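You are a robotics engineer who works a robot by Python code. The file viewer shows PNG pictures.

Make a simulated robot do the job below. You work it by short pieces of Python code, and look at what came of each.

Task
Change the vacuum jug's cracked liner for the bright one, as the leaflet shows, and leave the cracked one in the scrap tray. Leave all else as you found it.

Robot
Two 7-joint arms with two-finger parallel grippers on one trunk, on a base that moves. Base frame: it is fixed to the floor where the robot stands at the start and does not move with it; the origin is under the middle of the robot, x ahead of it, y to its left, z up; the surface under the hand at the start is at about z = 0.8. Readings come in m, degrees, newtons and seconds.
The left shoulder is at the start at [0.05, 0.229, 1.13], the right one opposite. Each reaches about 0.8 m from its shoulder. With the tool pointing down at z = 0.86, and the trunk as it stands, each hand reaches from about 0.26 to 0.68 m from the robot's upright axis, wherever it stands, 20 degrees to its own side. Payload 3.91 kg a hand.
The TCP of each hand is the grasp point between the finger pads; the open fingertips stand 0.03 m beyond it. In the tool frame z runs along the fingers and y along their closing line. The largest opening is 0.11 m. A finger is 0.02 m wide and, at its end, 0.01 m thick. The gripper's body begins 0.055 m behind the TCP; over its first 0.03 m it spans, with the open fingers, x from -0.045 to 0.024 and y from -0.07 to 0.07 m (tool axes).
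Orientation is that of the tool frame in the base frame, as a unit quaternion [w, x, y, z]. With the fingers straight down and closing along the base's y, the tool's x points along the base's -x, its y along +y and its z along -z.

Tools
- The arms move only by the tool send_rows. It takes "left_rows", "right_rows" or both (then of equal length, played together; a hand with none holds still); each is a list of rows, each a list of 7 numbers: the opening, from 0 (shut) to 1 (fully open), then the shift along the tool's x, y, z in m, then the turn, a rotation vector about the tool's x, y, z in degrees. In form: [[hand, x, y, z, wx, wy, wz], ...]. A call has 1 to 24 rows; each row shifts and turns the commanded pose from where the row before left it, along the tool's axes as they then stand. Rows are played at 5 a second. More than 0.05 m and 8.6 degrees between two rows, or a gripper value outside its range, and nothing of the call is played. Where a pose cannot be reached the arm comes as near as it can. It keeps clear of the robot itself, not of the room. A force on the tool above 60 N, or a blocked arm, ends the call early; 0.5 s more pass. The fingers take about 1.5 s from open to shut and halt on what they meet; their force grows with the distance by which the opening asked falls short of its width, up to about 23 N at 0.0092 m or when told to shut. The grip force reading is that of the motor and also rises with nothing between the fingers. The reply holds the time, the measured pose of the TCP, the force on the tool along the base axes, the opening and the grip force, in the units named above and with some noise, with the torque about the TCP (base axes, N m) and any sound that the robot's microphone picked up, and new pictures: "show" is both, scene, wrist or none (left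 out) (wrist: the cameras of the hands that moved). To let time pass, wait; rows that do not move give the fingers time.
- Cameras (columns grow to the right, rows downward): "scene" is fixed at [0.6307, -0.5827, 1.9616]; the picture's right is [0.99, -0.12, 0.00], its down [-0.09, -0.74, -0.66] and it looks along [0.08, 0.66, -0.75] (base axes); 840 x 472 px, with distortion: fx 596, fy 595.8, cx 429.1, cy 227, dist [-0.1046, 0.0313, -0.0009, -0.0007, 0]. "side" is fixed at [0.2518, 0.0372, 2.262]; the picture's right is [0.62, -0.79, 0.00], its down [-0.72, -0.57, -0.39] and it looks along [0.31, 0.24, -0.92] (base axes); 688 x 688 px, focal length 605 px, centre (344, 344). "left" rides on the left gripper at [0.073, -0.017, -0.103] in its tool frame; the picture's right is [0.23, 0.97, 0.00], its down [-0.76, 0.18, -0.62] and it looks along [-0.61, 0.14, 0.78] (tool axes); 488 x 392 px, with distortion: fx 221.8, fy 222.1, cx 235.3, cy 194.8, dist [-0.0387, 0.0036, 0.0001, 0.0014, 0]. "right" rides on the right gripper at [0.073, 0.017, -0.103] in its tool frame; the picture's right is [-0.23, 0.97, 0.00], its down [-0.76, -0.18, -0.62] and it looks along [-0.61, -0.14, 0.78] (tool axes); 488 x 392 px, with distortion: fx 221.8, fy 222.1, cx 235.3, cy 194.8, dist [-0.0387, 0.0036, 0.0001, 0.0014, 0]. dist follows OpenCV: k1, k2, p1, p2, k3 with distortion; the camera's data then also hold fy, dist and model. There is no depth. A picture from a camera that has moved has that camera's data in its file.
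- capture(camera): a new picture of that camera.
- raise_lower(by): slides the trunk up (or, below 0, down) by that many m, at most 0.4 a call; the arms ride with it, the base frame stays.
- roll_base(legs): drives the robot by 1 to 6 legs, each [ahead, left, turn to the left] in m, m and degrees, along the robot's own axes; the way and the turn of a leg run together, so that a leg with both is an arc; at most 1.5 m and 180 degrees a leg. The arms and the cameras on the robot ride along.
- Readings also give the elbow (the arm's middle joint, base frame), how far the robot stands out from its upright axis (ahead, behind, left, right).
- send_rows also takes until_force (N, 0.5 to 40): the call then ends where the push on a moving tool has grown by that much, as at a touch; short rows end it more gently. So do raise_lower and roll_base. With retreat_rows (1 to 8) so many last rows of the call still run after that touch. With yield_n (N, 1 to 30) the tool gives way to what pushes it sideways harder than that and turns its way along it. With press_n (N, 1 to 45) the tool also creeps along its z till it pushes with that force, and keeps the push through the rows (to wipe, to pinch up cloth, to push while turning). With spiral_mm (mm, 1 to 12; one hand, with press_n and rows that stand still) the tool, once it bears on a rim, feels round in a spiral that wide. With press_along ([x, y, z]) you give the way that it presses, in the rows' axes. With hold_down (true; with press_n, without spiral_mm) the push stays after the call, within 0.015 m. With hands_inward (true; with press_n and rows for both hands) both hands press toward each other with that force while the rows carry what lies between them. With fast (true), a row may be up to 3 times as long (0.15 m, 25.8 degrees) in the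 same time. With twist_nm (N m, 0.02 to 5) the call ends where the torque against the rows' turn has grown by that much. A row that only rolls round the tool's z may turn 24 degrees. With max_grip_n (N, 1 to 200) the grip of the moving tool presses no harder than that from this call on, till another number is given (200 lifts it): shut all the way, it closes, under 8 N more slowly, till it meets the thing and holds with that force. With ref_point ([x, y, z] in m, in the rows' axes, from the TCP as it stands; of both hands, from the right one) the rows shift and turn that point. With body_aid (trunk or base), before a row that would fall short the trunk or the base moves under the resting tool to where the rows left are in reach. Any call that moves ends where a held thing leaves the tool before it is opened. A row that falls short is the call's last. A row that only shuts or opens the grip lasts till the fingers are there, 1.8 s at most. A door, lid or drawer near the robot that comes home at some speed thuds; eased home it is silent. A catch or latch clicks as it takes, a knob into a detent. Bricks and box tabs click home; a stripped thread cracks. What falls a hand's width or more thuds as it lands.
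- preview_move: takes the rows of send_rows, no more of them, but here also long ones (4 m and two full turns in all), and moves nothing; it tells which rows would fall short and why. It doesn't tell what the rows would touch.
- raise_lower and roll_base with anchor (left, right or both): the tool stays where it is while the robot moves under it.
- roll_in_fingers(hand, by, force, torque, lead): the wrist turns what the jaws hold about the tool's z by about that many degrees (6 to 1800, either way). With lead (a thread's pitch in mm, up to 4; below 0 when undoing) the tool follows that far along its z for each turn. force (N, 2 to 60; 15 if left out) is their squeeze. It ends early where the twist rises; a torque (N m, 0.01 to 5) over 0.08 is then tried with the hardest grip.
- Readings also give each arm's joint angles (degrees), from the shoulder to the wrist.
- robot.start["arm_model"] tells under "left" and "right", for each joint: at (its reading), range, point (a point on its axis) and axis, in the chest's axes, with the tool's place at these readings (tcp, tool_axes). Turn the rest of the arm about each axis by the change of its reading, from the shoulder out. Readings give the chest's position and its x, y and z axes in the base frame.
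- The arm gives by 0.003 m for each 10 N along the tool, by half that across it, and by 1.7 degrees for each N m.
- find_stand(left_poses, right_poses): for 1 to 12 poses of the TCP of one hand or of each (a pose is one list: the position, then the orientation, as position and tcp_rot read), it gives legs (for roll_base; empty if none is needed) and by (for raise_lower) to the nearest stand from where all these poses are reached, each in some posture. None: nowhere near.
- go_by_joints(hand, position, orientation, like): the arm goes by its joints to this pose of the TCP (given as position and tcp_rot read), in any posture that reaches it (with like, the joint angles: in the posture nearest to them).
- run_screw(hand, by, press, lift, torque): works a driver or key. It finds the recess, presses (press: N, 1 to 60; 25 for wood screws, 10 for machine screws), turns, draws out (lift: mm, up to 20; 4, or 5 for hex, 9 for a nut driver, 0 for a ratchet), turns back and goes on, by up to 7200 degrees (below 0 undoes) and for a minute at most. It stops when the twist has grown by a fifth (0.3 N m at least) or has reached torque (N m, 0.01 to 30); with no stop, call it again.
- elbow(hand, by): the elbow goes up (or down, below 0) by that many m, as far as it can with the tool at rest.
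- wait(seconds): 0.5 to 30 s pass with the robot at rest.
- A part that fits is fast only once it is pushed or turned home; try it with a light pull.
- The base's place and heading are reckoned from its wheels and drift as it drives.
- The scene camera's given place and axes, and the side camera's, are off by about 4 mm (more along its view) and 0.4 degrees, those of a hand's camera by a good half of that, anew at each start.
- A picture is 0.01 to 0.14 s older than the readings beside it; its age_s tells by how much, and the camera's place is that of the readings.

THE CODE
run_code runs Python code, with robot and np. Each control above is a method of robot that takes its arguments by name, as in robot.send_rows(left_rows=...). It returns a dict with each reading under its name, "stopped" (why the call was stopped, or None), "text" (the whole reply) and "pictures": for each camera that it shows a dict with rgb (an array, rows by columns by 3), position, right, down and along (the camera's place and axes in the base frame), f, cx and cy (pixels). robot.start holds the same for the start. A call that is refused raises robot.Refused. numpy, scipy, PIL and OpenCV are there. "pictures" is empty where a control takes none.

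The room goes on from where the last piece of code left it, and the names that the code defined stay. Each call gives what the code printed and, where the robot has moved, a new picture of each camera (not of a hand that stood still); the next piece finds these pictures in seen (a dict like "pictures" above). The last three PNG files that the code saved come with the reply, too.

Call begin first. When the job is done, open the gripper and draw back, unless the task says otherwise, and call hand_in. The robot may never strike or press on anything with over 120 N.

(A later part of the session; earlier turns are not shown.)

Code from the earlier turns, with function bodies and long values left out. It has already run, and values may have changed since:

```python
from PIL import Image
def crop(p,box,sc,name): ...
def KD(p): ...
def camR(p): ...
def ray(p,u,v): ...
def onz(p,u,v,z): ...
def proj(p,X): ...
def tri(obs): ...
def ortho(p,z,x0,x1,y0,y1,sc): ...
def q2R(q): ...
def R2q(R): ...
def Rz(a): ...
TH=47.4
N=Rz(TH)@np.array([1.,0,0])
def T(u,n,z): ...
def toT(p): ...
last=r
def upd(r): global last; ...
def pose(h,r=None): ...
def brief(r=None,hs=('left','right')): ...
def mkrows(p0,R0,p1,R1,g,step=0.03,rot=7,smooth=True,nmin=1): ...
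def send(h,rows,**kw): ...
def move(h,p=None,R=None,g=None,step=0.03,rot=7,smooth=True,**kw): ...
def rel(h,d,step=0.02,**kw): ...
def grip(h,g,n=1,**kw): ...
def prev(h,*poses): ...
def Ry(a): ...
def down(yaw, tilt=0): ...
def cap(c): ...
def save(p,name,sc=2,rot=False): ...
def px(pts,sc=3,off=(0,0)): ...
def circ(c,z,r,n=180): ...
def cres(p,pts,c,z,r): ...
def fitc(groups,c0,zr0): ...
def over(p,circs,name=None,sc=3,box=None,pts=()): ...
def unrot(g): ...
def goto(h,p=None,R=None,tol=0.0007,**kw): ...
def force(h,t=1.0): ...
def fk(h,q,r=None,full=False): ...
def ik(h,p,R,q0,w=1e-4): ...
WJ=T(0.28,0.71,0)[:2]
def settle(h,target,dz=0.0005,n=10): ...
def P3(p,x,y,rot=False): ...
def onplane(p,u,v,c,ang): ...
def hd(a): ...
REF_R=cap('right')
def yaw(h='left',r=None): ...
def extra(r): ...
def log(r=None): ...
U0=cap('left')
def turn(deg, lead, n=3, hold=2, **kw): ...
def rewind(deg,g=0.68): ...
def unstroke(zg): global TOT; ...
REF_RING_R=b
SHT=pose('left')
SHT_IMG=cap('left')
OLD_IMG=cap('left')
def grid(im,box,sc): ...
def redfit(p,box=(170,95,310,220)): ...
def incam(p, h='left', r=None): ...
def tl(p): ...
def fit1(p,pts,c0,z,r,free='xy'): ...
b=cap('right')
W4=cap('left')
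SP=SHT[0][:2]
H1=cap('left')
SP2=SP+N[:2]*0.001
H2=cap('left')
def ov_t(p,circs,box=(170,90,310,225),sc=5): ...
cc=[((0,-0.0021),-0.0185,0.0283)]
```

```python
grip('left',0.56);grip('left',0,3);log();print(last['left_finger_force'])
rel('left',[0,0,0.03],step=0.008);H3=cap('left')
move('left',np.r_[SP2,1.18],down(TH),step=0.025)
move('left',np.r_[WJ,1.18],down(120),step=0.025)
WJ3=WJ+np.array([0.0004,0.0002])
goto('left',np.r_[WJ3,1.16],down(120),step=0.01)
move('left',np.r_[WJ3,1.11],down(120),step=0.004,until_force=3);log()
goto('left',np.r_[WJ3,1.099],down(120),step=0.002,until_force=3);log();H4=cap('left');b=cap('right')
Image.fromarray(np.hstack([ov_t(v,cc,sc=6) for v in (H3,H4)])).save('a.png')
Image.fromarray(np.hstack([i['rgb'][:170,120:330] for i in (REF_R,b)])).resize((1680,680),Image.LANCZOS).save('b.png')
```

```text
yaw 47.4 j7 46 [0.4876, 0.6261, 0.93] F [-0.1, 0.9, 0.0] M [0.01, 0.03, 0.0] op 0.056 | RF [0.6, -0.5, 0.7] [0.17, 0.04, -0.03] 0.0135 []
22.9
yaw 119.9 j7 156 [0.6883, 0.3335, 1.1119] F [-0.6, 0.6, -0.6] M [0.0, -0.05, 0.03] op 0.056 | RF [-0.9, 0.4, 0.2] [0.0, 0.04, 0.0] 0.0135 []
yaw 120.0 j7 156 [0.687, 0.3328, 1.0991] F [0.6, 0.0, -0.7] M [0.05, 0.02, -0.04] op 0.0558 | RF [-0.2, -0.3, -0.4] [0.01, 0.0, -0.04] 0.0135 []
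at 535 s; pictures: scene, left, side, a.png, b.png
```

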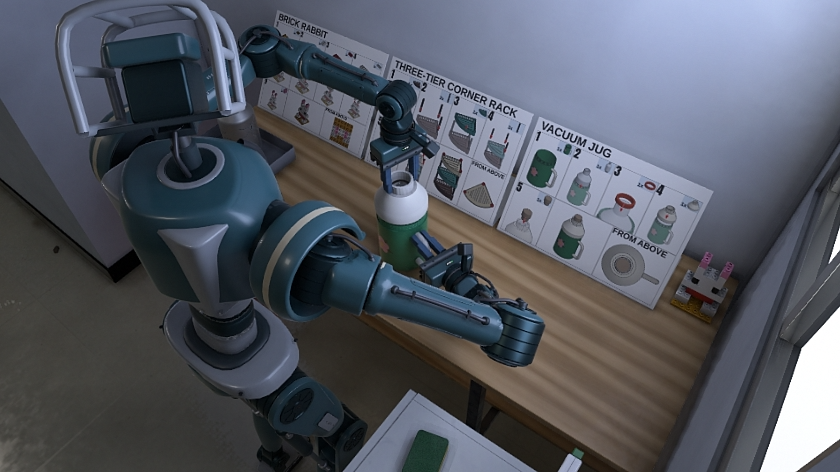

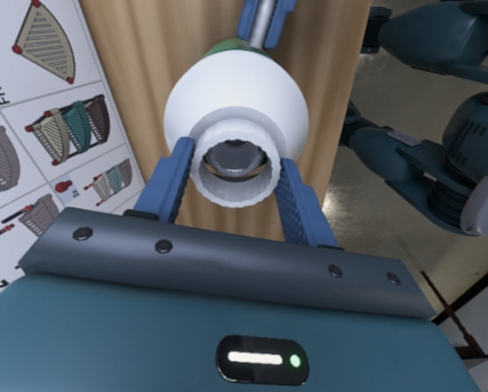

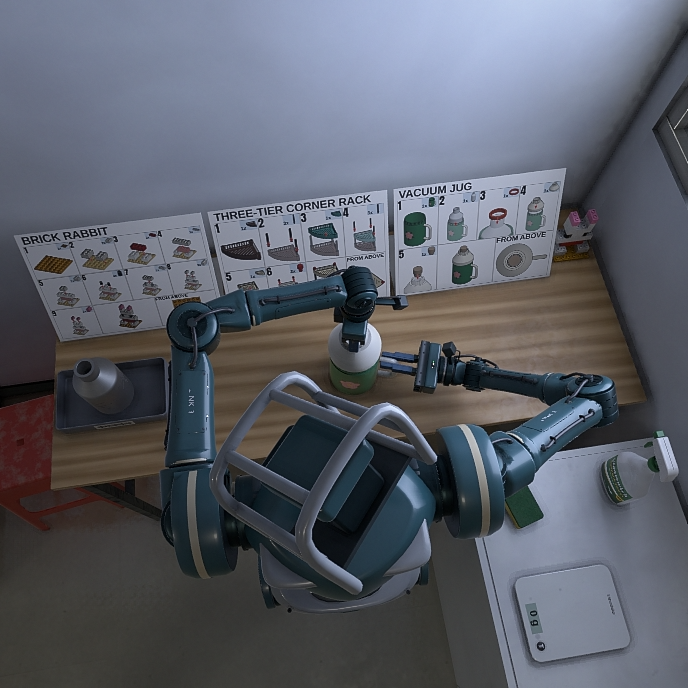

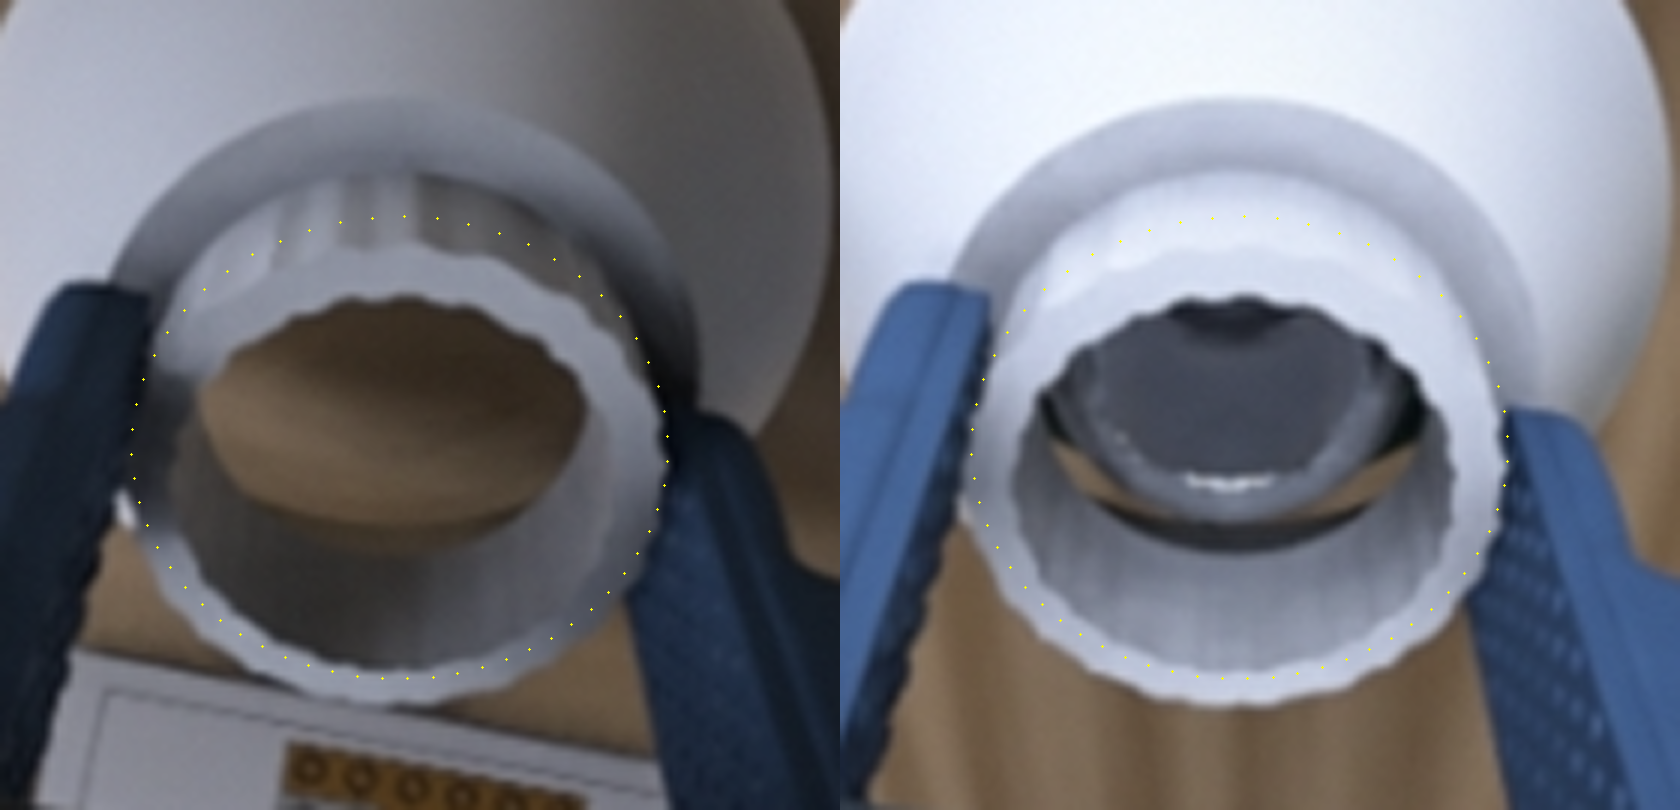

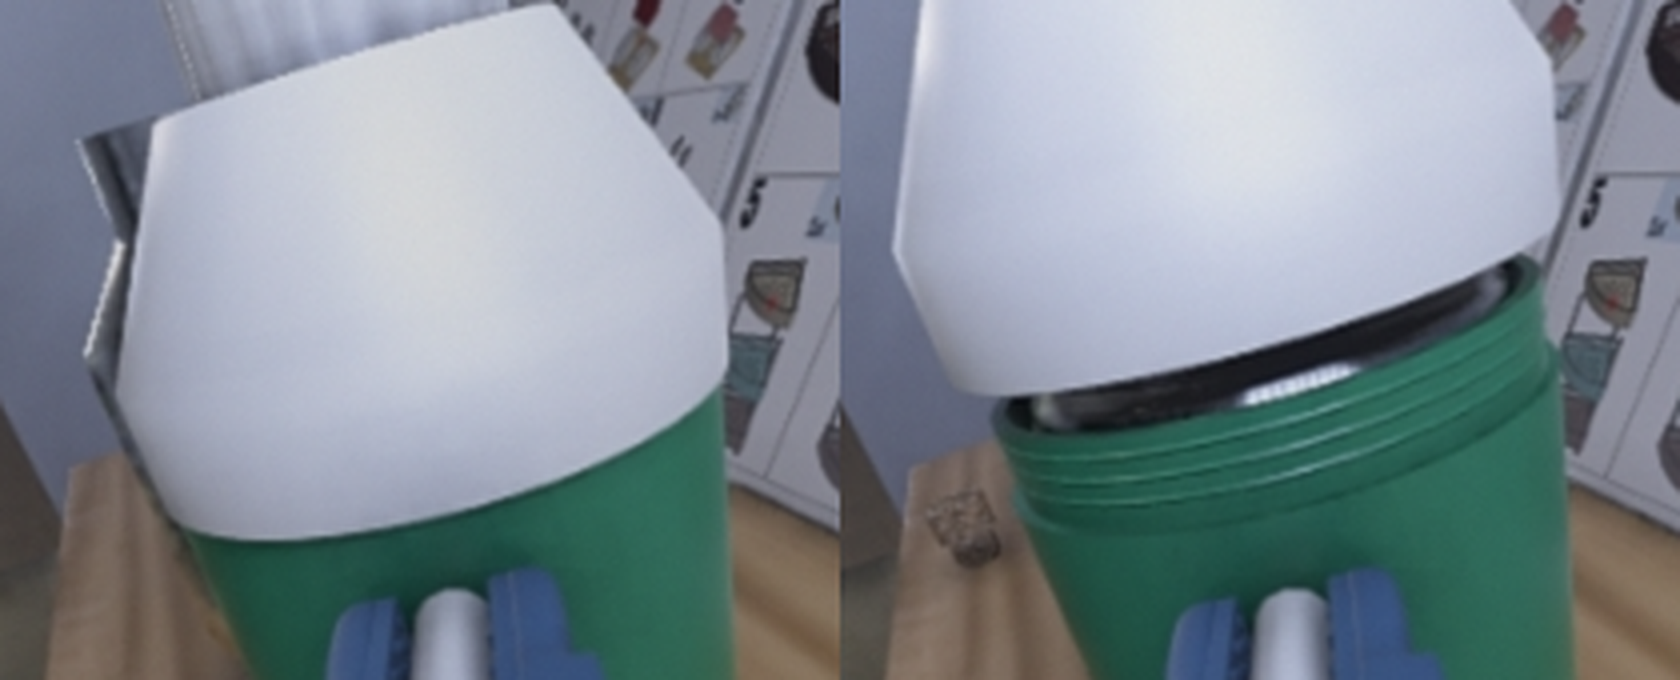

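```python
send('left',[[0,0,0,0.001,0,0,0]]*20,until_force=4);log();print(force('left'))
H5=cap('left');b=cap('right')
Image.fromarray(np.hstack([ov_t(v,cc,sc=6) for v in (H4,H5)])).save('a.png')
Image.fromarray(np.hstack([i['rgb'][:170,120:330] for i in (REF_R,b)])).resize((1680,680),Image.LANCZOS).save('b.png')
```

```text
STOP stopped in row 13 (left hand): the force on the tool changed by as much as was asked; the commanded pose now lies on the row's line, as far along as the tool got
yaw 120.0 j7 157 [0.6862, 0.3311, 1.09] F [0.7, 0.0, 1.1] M [0.04, -0.06, 0.0] op 0.0558 | RF [0.4, 0.8, 0.6] [0.03, 0.04, -0.01] 0.0135 ["stopped in row 13 (left hand): the force on the tool changed by as much as was asked; the commanded pose now lies on the row's line, as far along as the tool got"]
(array([-1. ,  0.1,  0. ]), array([ 0.  , -0.04, -0.01]))
at 539 s; pictures: scene, left, side, a.png, b.png
```

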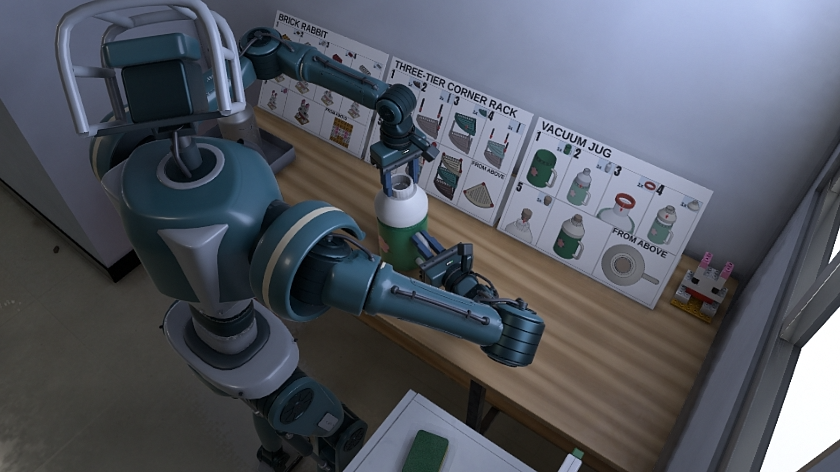

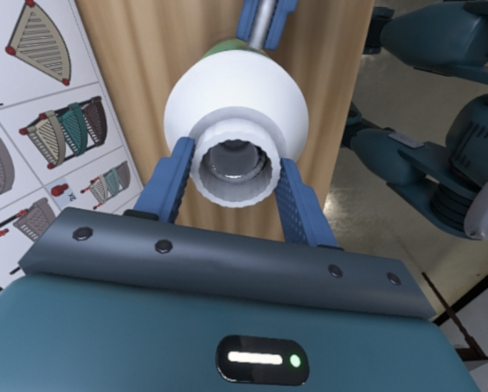

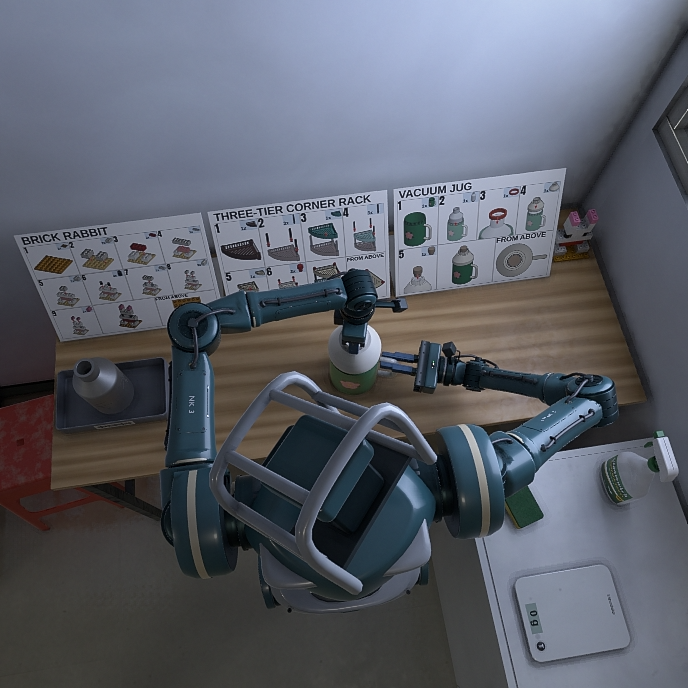

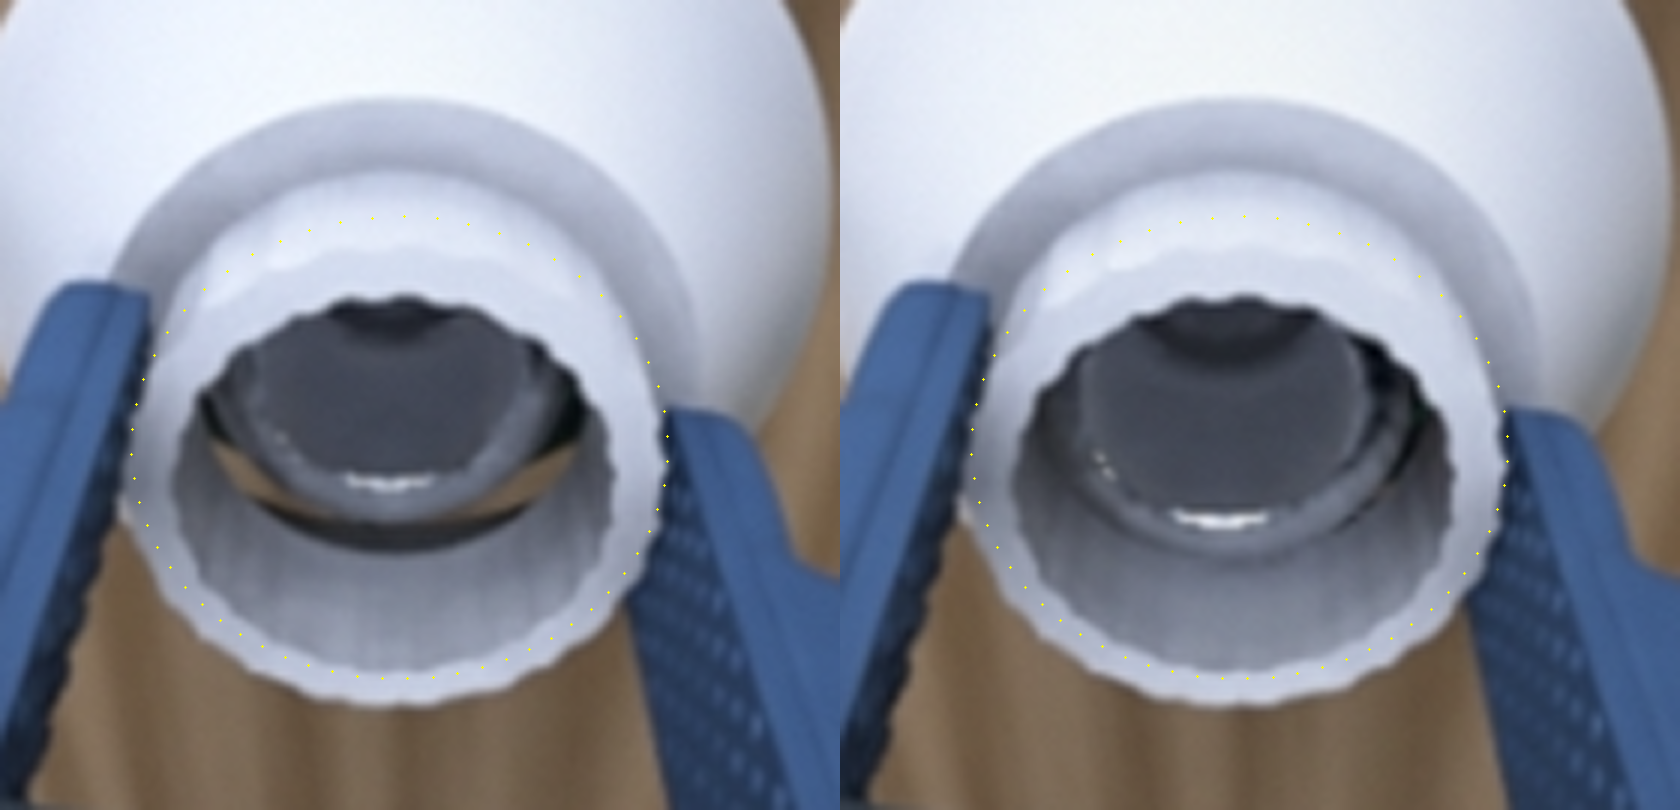

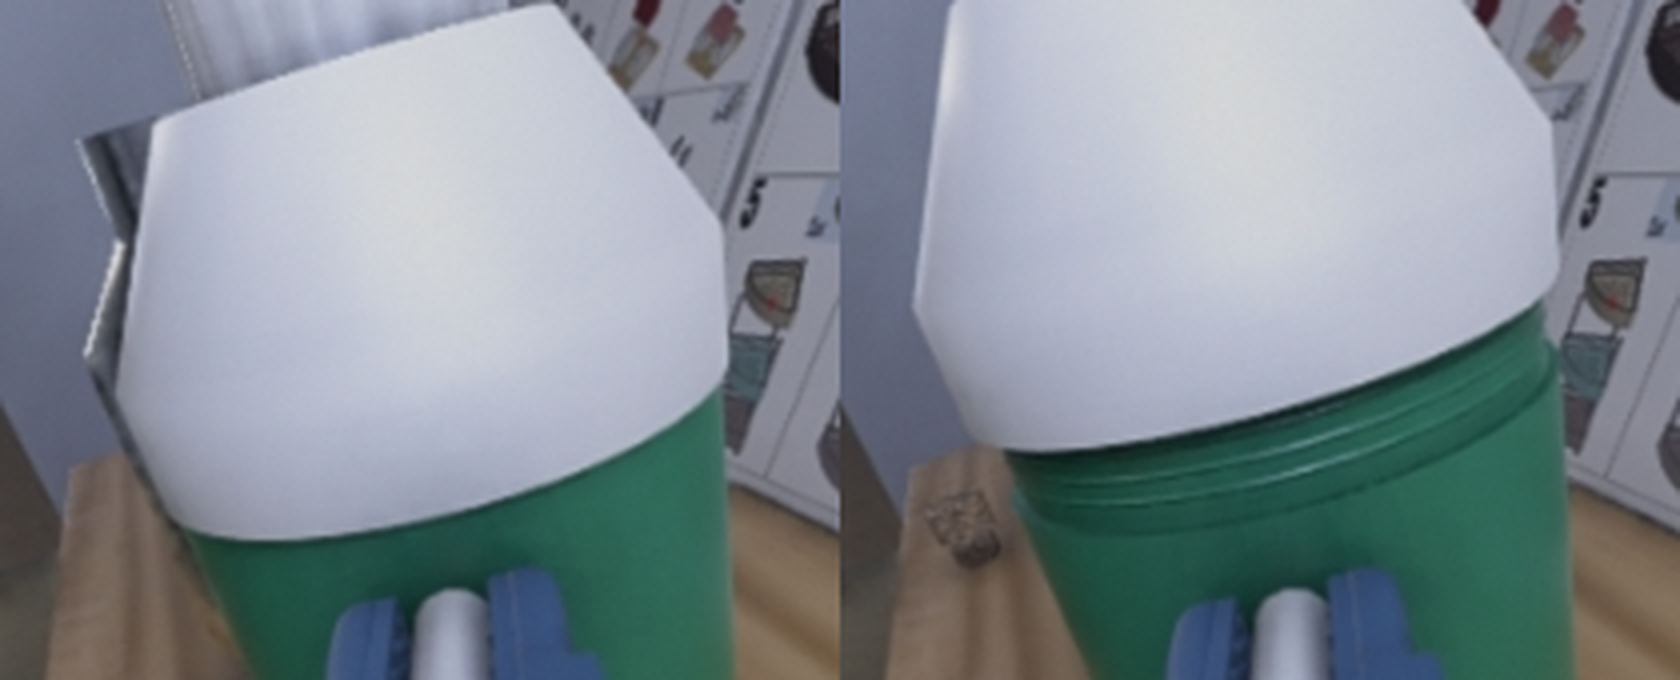

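```python
send('left',[[0,0,0,-0.001,0,0,0],[0,-0.0011,-0.0015,0,0,0,0],[0]*7]);log();H6=cap('left')
send('left',[[0,0,0,0.0006,0,0,0]]*20,until_force=4);log();print(force('left'))
H7=cap('left');b=cap('right')
Image.fromarray(np.hstack([ov_t(v,cc,sc=6) for v in (H6,H7)])).save('a.png')
Image.fromarray(np.hstack([i['rgb'][:170,120:330] for i in (REF_R,b)])).resize((1680,680),Image.LANCZOS).save('b.png')
```

```text
yaw 119.9 j7 156 [0.6868, 0.3339, 1.0902] F [0.7, -0.4, 1.3] M [0.0, -0.01, 0.03] op 0.0558 | RF [0.0, 0.1, -0.6] [0.02, 0.01, 0.0] 0.0135 []
STOP stopped in row 6 (left hand): the force on the tool changed by as much as was asked; the commanded pose now lies on the row's line, as far along as the tool got
yaw 120.0 j7 156 [0.6882, 0.3339, 1.0898] F [0.3, 0.0, -0.5] M [-0.06, 0.02, 0.03] op 0.0558 | RF [-0.5, -1.0, -0.5] [0.03, 0.03, -0.06] 0.0135 ["stopped in row 6 (left hand): the force on the tool changed by as much as was asked; the commanded pose now lies on the row's line, as far along as the tool got"]
(array([ 0.6,  0. , -0.6]), array([-0.01,  0.01,  0.01]))
at 542 s; pictures: scene, side, a.png, b.png
```

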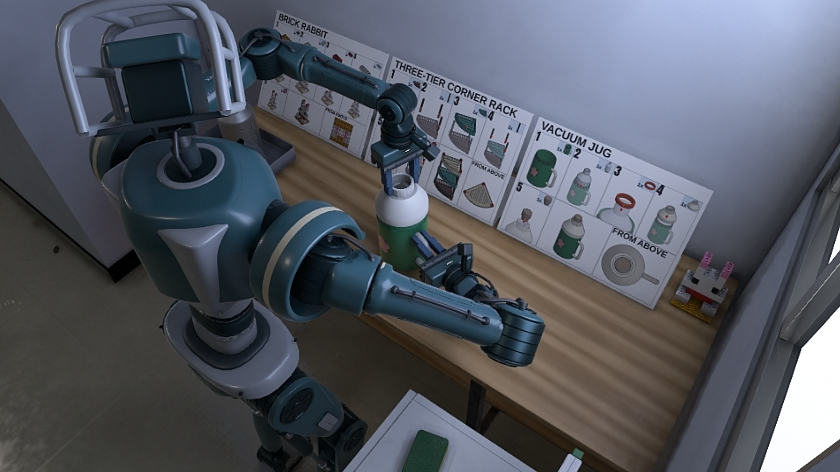

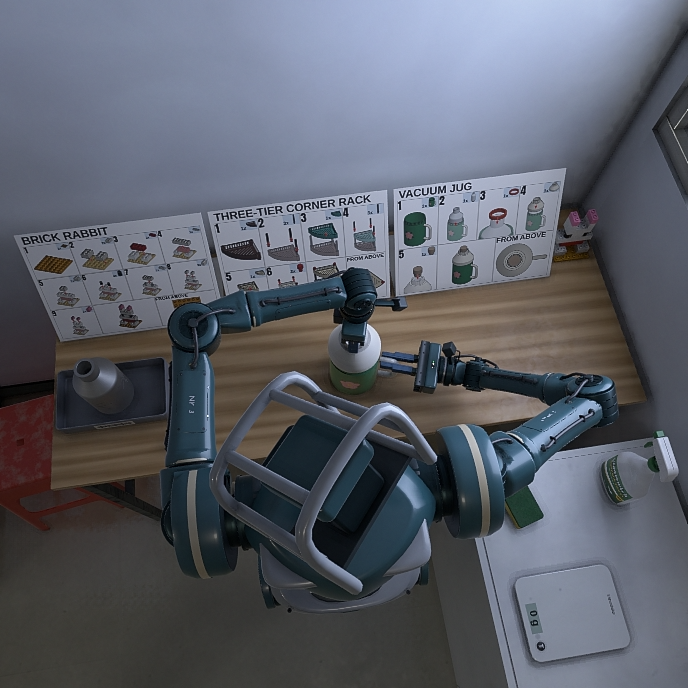

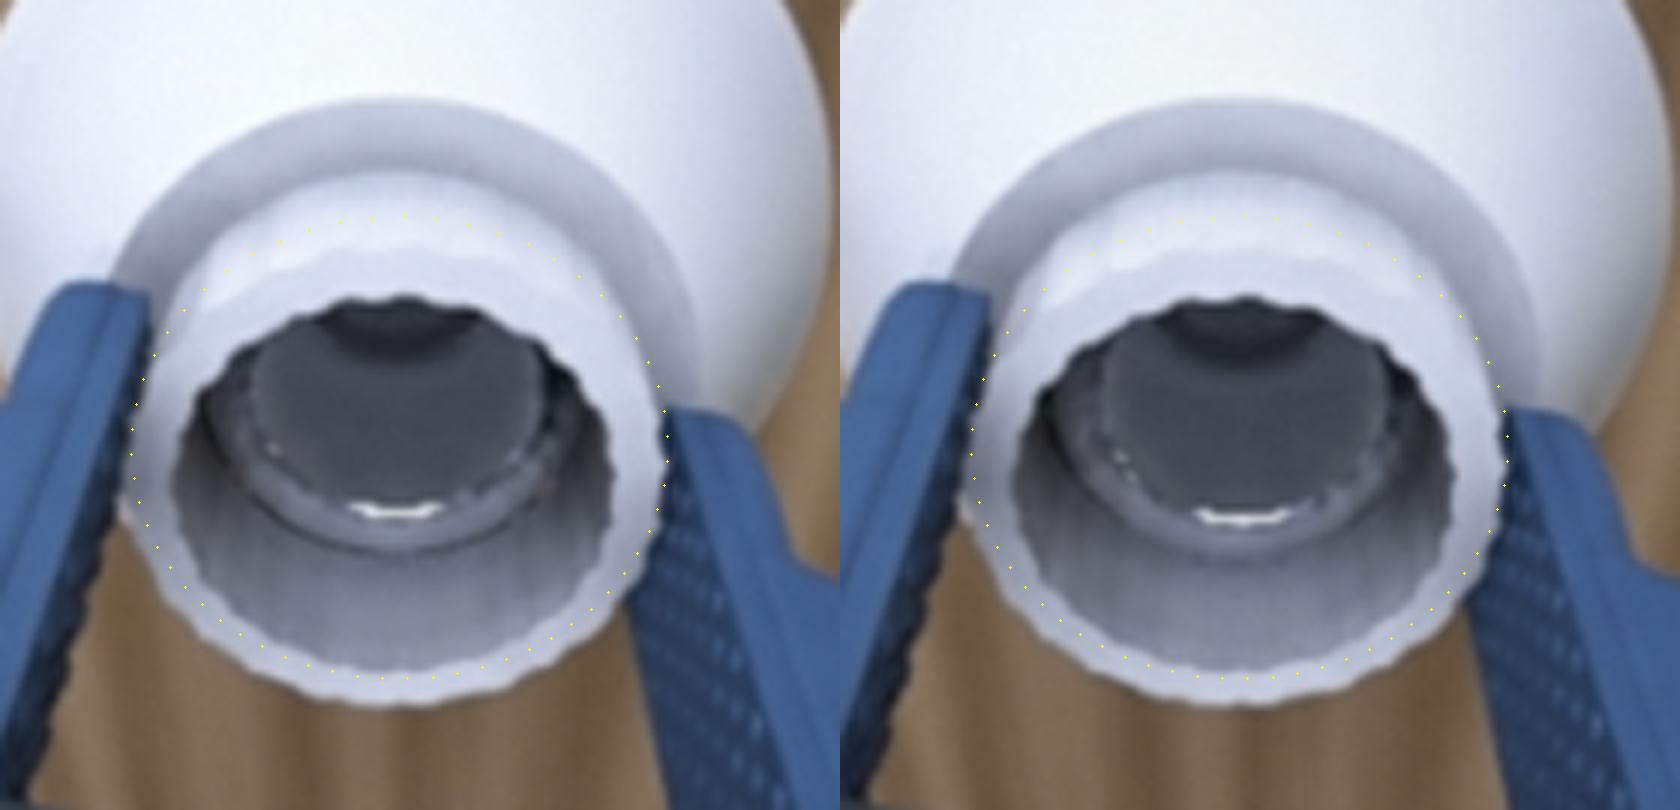

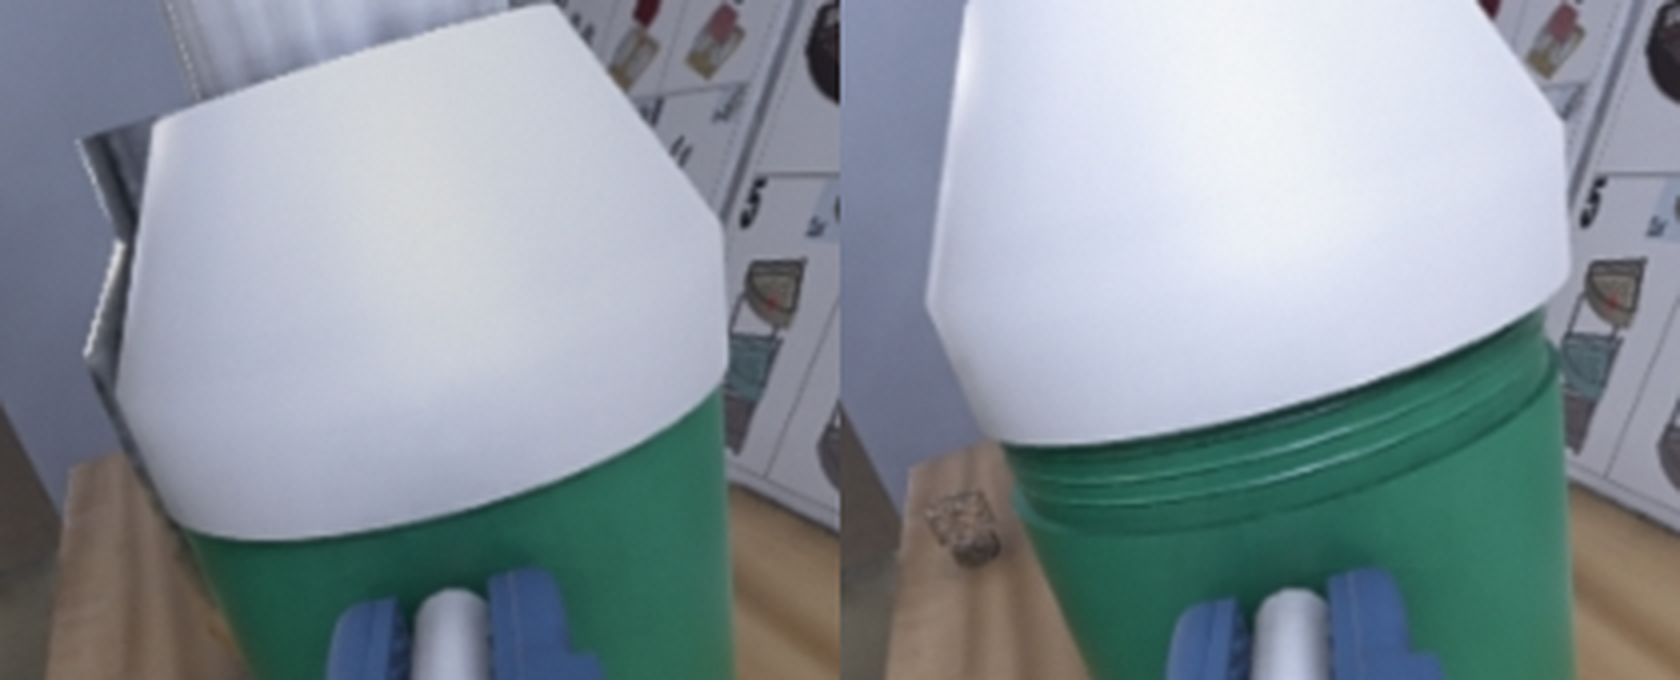

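```python
send('left',[[0,0,0,-0.001,0,0,0],[0,-0.0015,0.0006,0,0,0,0],[0]*7]);log();H6=cap('left')
send('left',[[0,0,0,0.0006,0,0,0]]*20,until_force=4);log();print(force('left'))
H7=cap('left');b=cap('right')
Image.fromarray(np.hstack([ov_t(v,cc,sc=6) for v in (H6,H7)])).save('a.png')
Image.fromarray(np.hstack([i['rgb'][:170,120:330] for i in (REF_R,b)])).resize((1680,680),Image.LANCZOS).save('b.png')
```

```text
yaw 120.0 j7 156 [0.688, 0.3336, 1.0896] F [0.6, -1.0, -0.6] M [-0.06, -0.05, 0.02] op 0.0558 | RF [0.0, 0.8, -1.3] [0.07, 0.07, -0.03] 0.0135 []
STOP stopped in row 5 (left hand): the force on the tool changed by as much as was asked; the commanded pose now lies on the row's line, as far along as the tool got
yaw 120.0 j7 156 [0.6879, 0.334, 1.0895] F [1.8, -1.1, 0.5] M [-0.06, -0.08, 0.0] op 0.0558 | RF [-0.8, 0.0, -0.3] [0.03, 0.0, 0.05] 0.0135 ["stopped in row 5 (left hand): the force on the tool changed by as much as was asked; the commanded pose now lies on the row's line, as far along as the tool got"]
(array([ 2.1, -0.9, -0.9]), array([-0.04, -0.19,  0.05]))
at 545 s; pictures: scene, right, side, a.png, b.png
```

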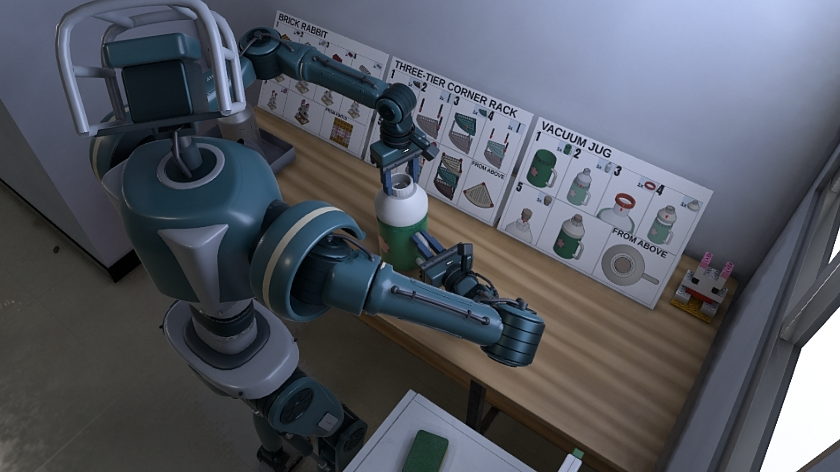

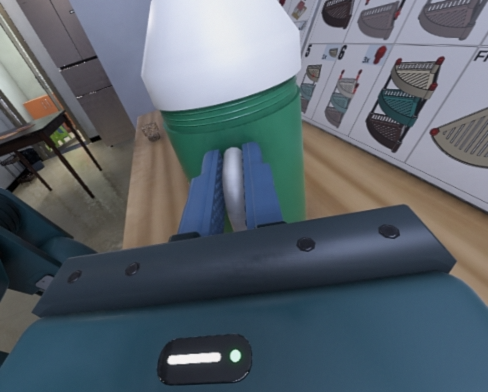

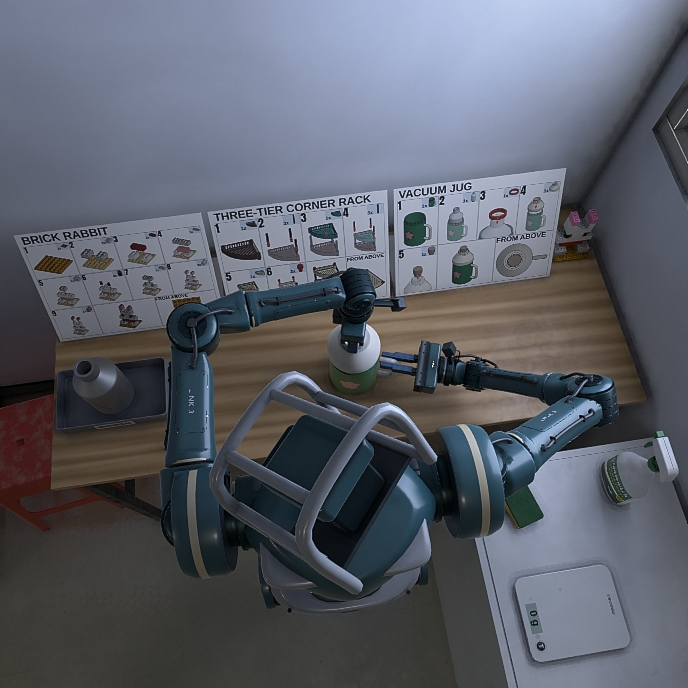

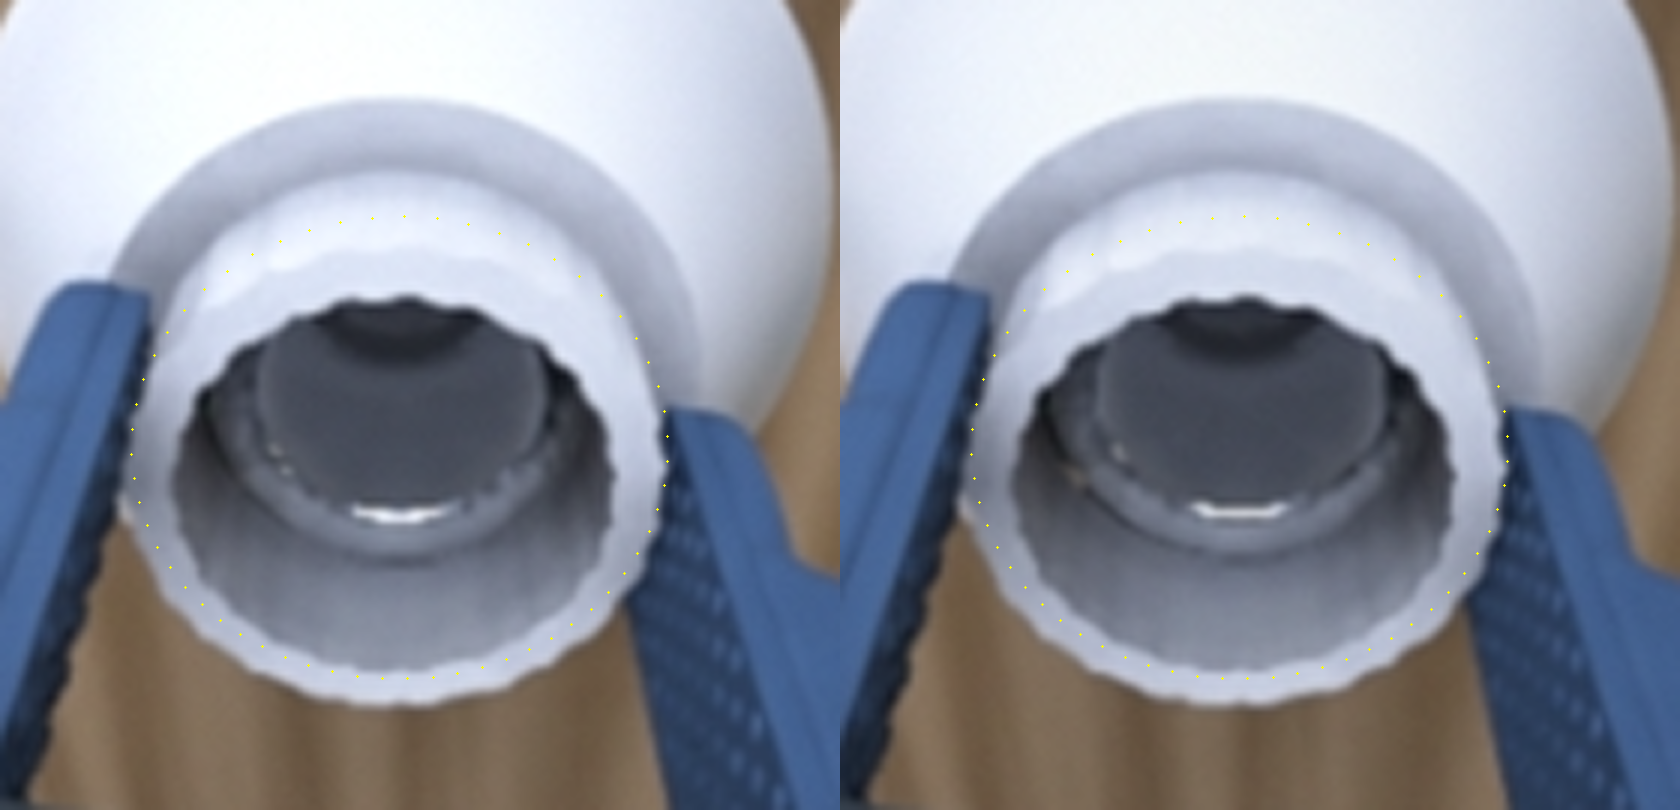

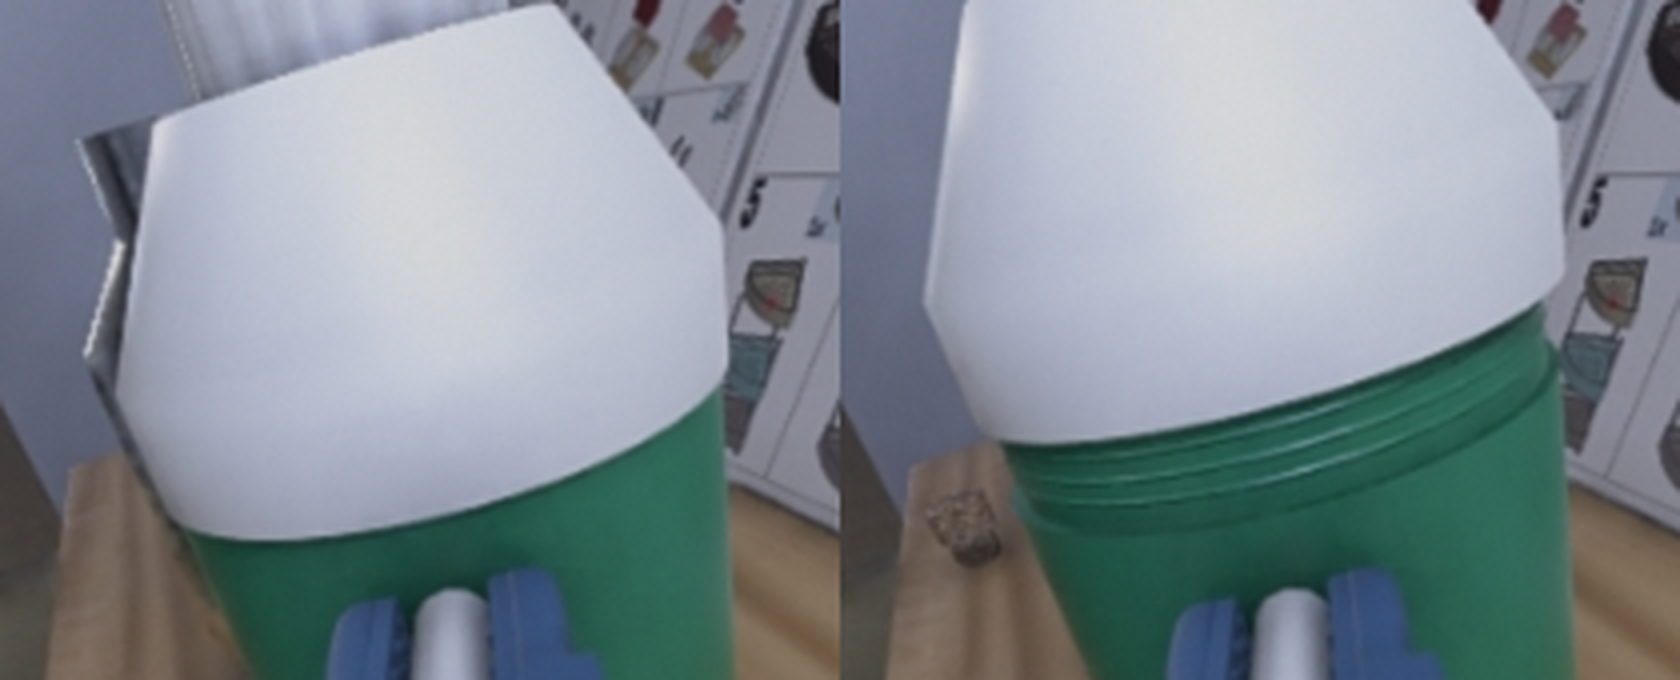

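```python
def F6(p,pts,z,r,free='xy'): 
    x,e=fit1(tl(p),px(pts,6,(170,90)),[0,0],z,r,free);return (x*1000).round(2),round(e,2)
print('collar top outer',F6(H3,[(122,480),(665,470),(395,245),(395,704)],-0.018,0.0283,'xyz'))
print('collar top inner',F6(H3,[(172,480),(613,480),(395,297),(395,672)],-0.018,0.023,'xyr'))
print('collar low inner',F6(H4,[(392,553),(290,530),(500,524),(205,420),(587,420)],-0.036,0.023,'xyz'))
print('neck H4 inner',F6(H4,[(252,385),(528,385),(395,483),(290,450),(495,450)],-0.045,0.0162,'xy'),F6(H4,[(252,385),(528,385),(395,483),(290,450),(495,450)],-0.045,0.0162,'xyz'))
print('neck H7 inner',F6(H7,[(260,400),(545,400),(400,512),(290,465),(510,468)],-0.0355,0.0162,'xy'),F6(H7,[(260,400),(545,400),(400,512),(290,465),(510,468)],-0.0355,0.0162,'xyz'))
print('old neck inner in grip',fit1(tl(OLD_IMG),px([(279,636),(494,632),(387,724),(387,544)],4,(140,20)),[0,0],-0.0061,0.016,'xyr'))
ims=[ov_t(v,[],sc=8,box=(190,120,285,200)) for v in (U0,H7)]
Image.fromarray(np.hstack([np.clip((i/255.)**0.7*255,0,255).astype(np.uint8) for i in ims])).save('a.png')
```

```text
collar top outer (array([ -1.57,  -1.85, -15.43]), np.float64(0.12))
collar top inner (array([-3.26, -2.14, 23.63]), np.float64(0.05))
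collar low inner (array([ -0.17,  -1.67, -36.86]), np.float64(0.29))
neck H4 inner (array([-2.43, -1.7 ]), np.float64(0.95)) (array([  4.03,  -0.22, -35.14]), np.float64(0.39))
neck H7 inner (array([ 0.29, -2.46]), np.float64(0.39)) (array([  2.77,  -1.86, -31.87]), np.float64(0.05))
old neck inner in grip (array([ 0.0001, -0.0021,  0.016 ]), np.float64(0.13366724011004932))
at 545 s; pictures: a.png
```

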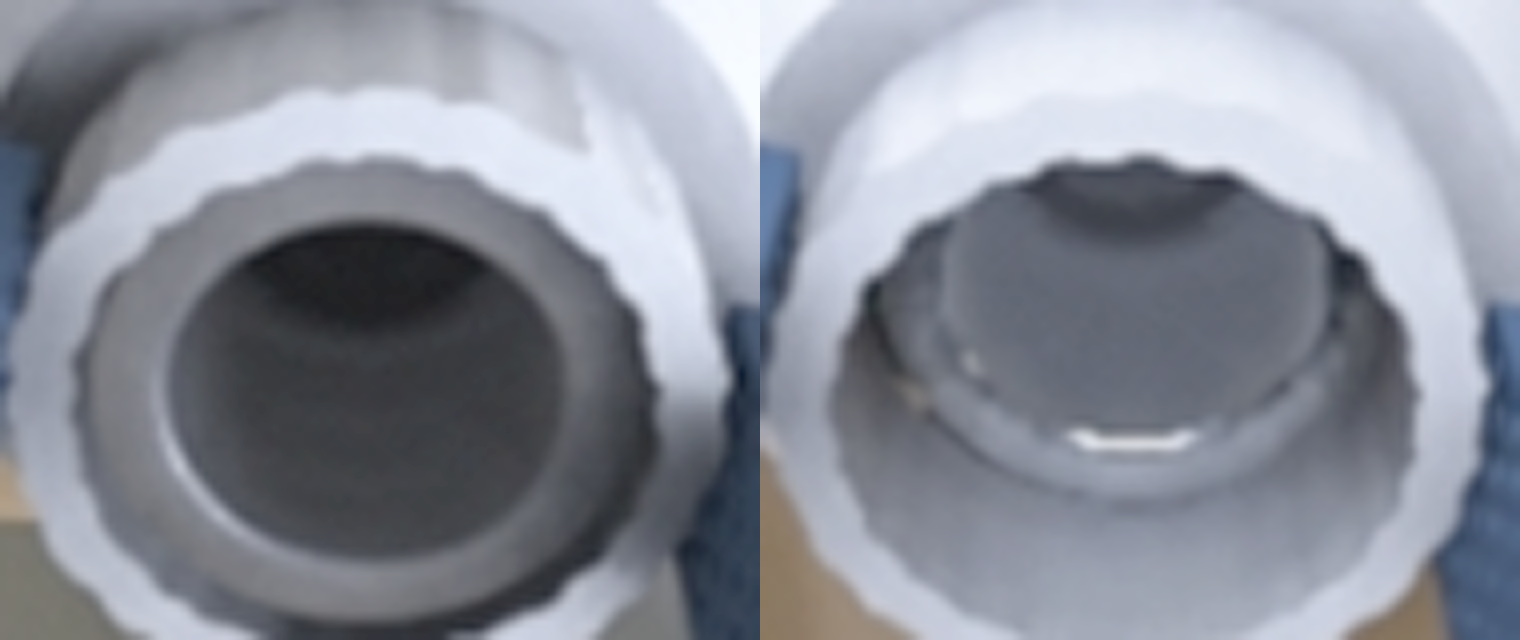

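```python
def F8(p,pts,z,r,free='xy'): 
    x,e=fit1(tl(p),px(pts,8,(190,120)),[0,0],z,r,free);return (x*1000).round(2),round(e,2)
print('U0 neck inner',F8(U0,[(168,390),(562,390),(365,221),(365,562)],-0.021,0.016,'xyz'),F8(U0,[(168,390),(562,390),(365,221),(365,562)],-0.021,0.016,'xy'))
print('U0 collar outer',F8(U0,[(10,400),(728,390),(370,90)],-0.0155,0.0283,'xy'))
for z in (-0.035,-0.036,-0.037):
    print(z,'H7',F8(H7,[(945-760,300),(1328-760,290),(1133-760,445),(975-760,372),(1285-760,385)],z,0.016,'xy'),
      'H5',F6(H5,[(240,400),(522,400),(380,519),(268,468),(490,470)],z,0.016,'xy'),
      'low edge',F6(H4,[(392,553),(290,530),(500,524)],z,0.0233,'xy'))
```

```text
U0 neck inner (array([ -1.82,  -1.93, -19.98]), np.float64(0.14)) (array([-2.4 , -2.07]), np.float64(0.23))
U0 collar outer (array([-1.84, -2.25]), np.float64(0.16))
-0.035 H7 (array([-0.06, -2.48]), np.float64(0.71)) H5 (array([-0.95, -0.14]), np.float64(0.36)) low edge (array([ 1.33, -0.67]), np.float64(0.03))
-0.036 H7 (array([-0.73, -2.64]), np.float64(0.82)) H5 (array([-1.63, -0.29]), np.float64(0.46)) low edge (array([ 0.62, -0.83]), np.float64(0.05))
-0.037 H7 (array([-1.4, -2.8]), np.float64(0.93)) H5 (array([-2.31, -0.43]), np.float64(0.57)) low edge (array([-0.09, -1.  ]), np.float64(0.07))
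at 545 s; pictures: none, as the robot has not moved
```

```python
def hl(p):
    g=p['rgb'].astype(float).mean(2)[162:186,222:252]
    w=np.clip(g-(g.max()*0.75+np.median(g)*0.25),0,None)
    ys,xs=np.mgrid[162:186,222:252];return (w*xs).sum()/w.sum(),(w*ys).sum()/w.sum()
def neckoff(p,ztcp):
    X=onz(tl(p),*hl(p),-0.020-(ztcp-1.0748));return X[:2]
K0=neckoff(H7,1.0895)-np.array([0.0019,-0.0005])
print('check H5',(neckoff(H5,1.090)-K0)*1000,'H4',(neckoff(H4,1.0991)-K0)*1000)
send('left',[[0,0.001,0,-0.002,0,0,0],[0]*7])
for i in range(5):
    p=cap('left');e=neckoff(p,last['left_position'][2])-K0;print(e*1000,end=' ');log()
    if np.linalg.norm(e)<0.0005: break
    send('left',[[0,e[0]*0.8,-e[1]*0.8,0,0,0,0],[0]*7])
for i in range(8):
    r=send('left',[[0,0,0,0.001,0,0,0],[0]*7,[0]*7,[0]*7])
    p=cap('left');e=neckoff(p,last['left_position'][2])-K0;print(e*1000,end=' ');log()
    if r['left_ft_force'][2]>2.5: break
H8=cap('left');b=cap('right')
Image.fromarray(np.hstack([ov_t(v,[],sc=8,box=(190,120,285,200)) for v in (H7,H8)])).save('a.png')
Image.fromarray(np.hstack([i['rgb'][:170,120:330] for i in (REF_R,b)])).resize((1680,680),Image.LANCZOS).save('b.png')
```

```text
check H5 [-0.0588  0.9747] H4 [-0.1594  0.0375]
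[ 0.9412 -0.273 ] yaw 120.0 j7 156 [0.6853, 0.3339, 1.091] F [0.5, 0.1, -0.9] M [0.02, -0.01, 0.01] op 0.0558 | RF [-1.0, -0.4, -0.5] [0.23, 0.07, -0.01] 0.0135 []
[0.3132 0.1691] yaw 119.8 j7 156 [0.6867, 0.3342, 1.0902] F [-0.4, 0.5, -0.1] M [0.03, -0.04, -0.02] op 0.0558 | RF [-0.4, -0.5, 0.1] [-0.2, -0.08, 0.02] 0.0135 []
[ 0.1781 -0.1208] yaw 120.0 j7 156 [0.6877, 0.3333, 1.0889] F [0.4, -0.2, -0.8] M [-0.03, 0.0, 0.03] op 0.0558 | RF [-0.1, -1.2, 0.5] [-0.2, -0.04, 0.05] 0.0135 []
[0.1531 0.2005] yaw 120.0 j7 156 [0.6877, 0.3333, 1.0891] F [0.0, -0.8, -0.9] M [0.01, -0.01, 0.01] op 0.0558 | RF [-0.8, -1.3, 0.5] [-0.21, -0.02, 0.04] 0.0135 []
[-0.4691 -0.2622] yaw 120.0 j7 156 [0.6879, 0.3329, 1.0888] F [-0.8, -0.6, -0.1] M [-0.04, 0.0, 0.02] op 0.0558 | RF [0.0, -0.5, 1.6] [-0.21, -0.11, 0.06] 0.0135 []
[-0.3154  1.0424] yaw 120.0 j7 156 [0.687, 0.3308, 1.0876] F [-0.5, 0.1, -0.3] M [0.03, 0.0, 0.0] op 0.0558 | RF [0.4, -0.5, 0.4] [-0.22, -0.09, 0.01] 0.0135 []
[-0.1683  1.5447] yaw 120.0 j7 156 [0.6861, 0.3315, 1.0858] F [0.3, 1.3, -0.4] M [0.04, -0.03, -0.01] op 0.0558 | RF [-0.1, -1.1, 2.0] [-0.09, -0.08, -0.04] 0.0135 []
[ 0.014  -0.4022] yaw 120.0 j7 156 [0.6876, 0.3325, 1.0856] F [0.4, -0.4, -0.6] M [-0.01, -0.06, 0.01] op 0.0558 | RF [0.5, 0.0, -0.2] [0.01, 0.03, -0.04] 0.0135 []
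[-0.4389  0.7188] yaw 120.1 j7 157 [0.6856, 0.3322, 1.0846] F [1.3, -1.2, 0.0] M [-0.07, -0.17, 0.0] op 0.0558 | RF [-0.6, 0.3, 0.3] [0.04, -0.05, 0.02] 0.0135 []
[-0.4348  0.701 ] yaw 120.1 j7 157 [0.6854, 0.3324, 1.0846] F [0.8, -2.9, 1.7] M [-0.03, -0.16, 0.01] op 0.0558 | RF [-0.4, 1.6, 0.8] [0.08, -0.07, 0.01] 0.0135 []
at 554 s; pictures: scene, right, left, side, a.png, b.png
```

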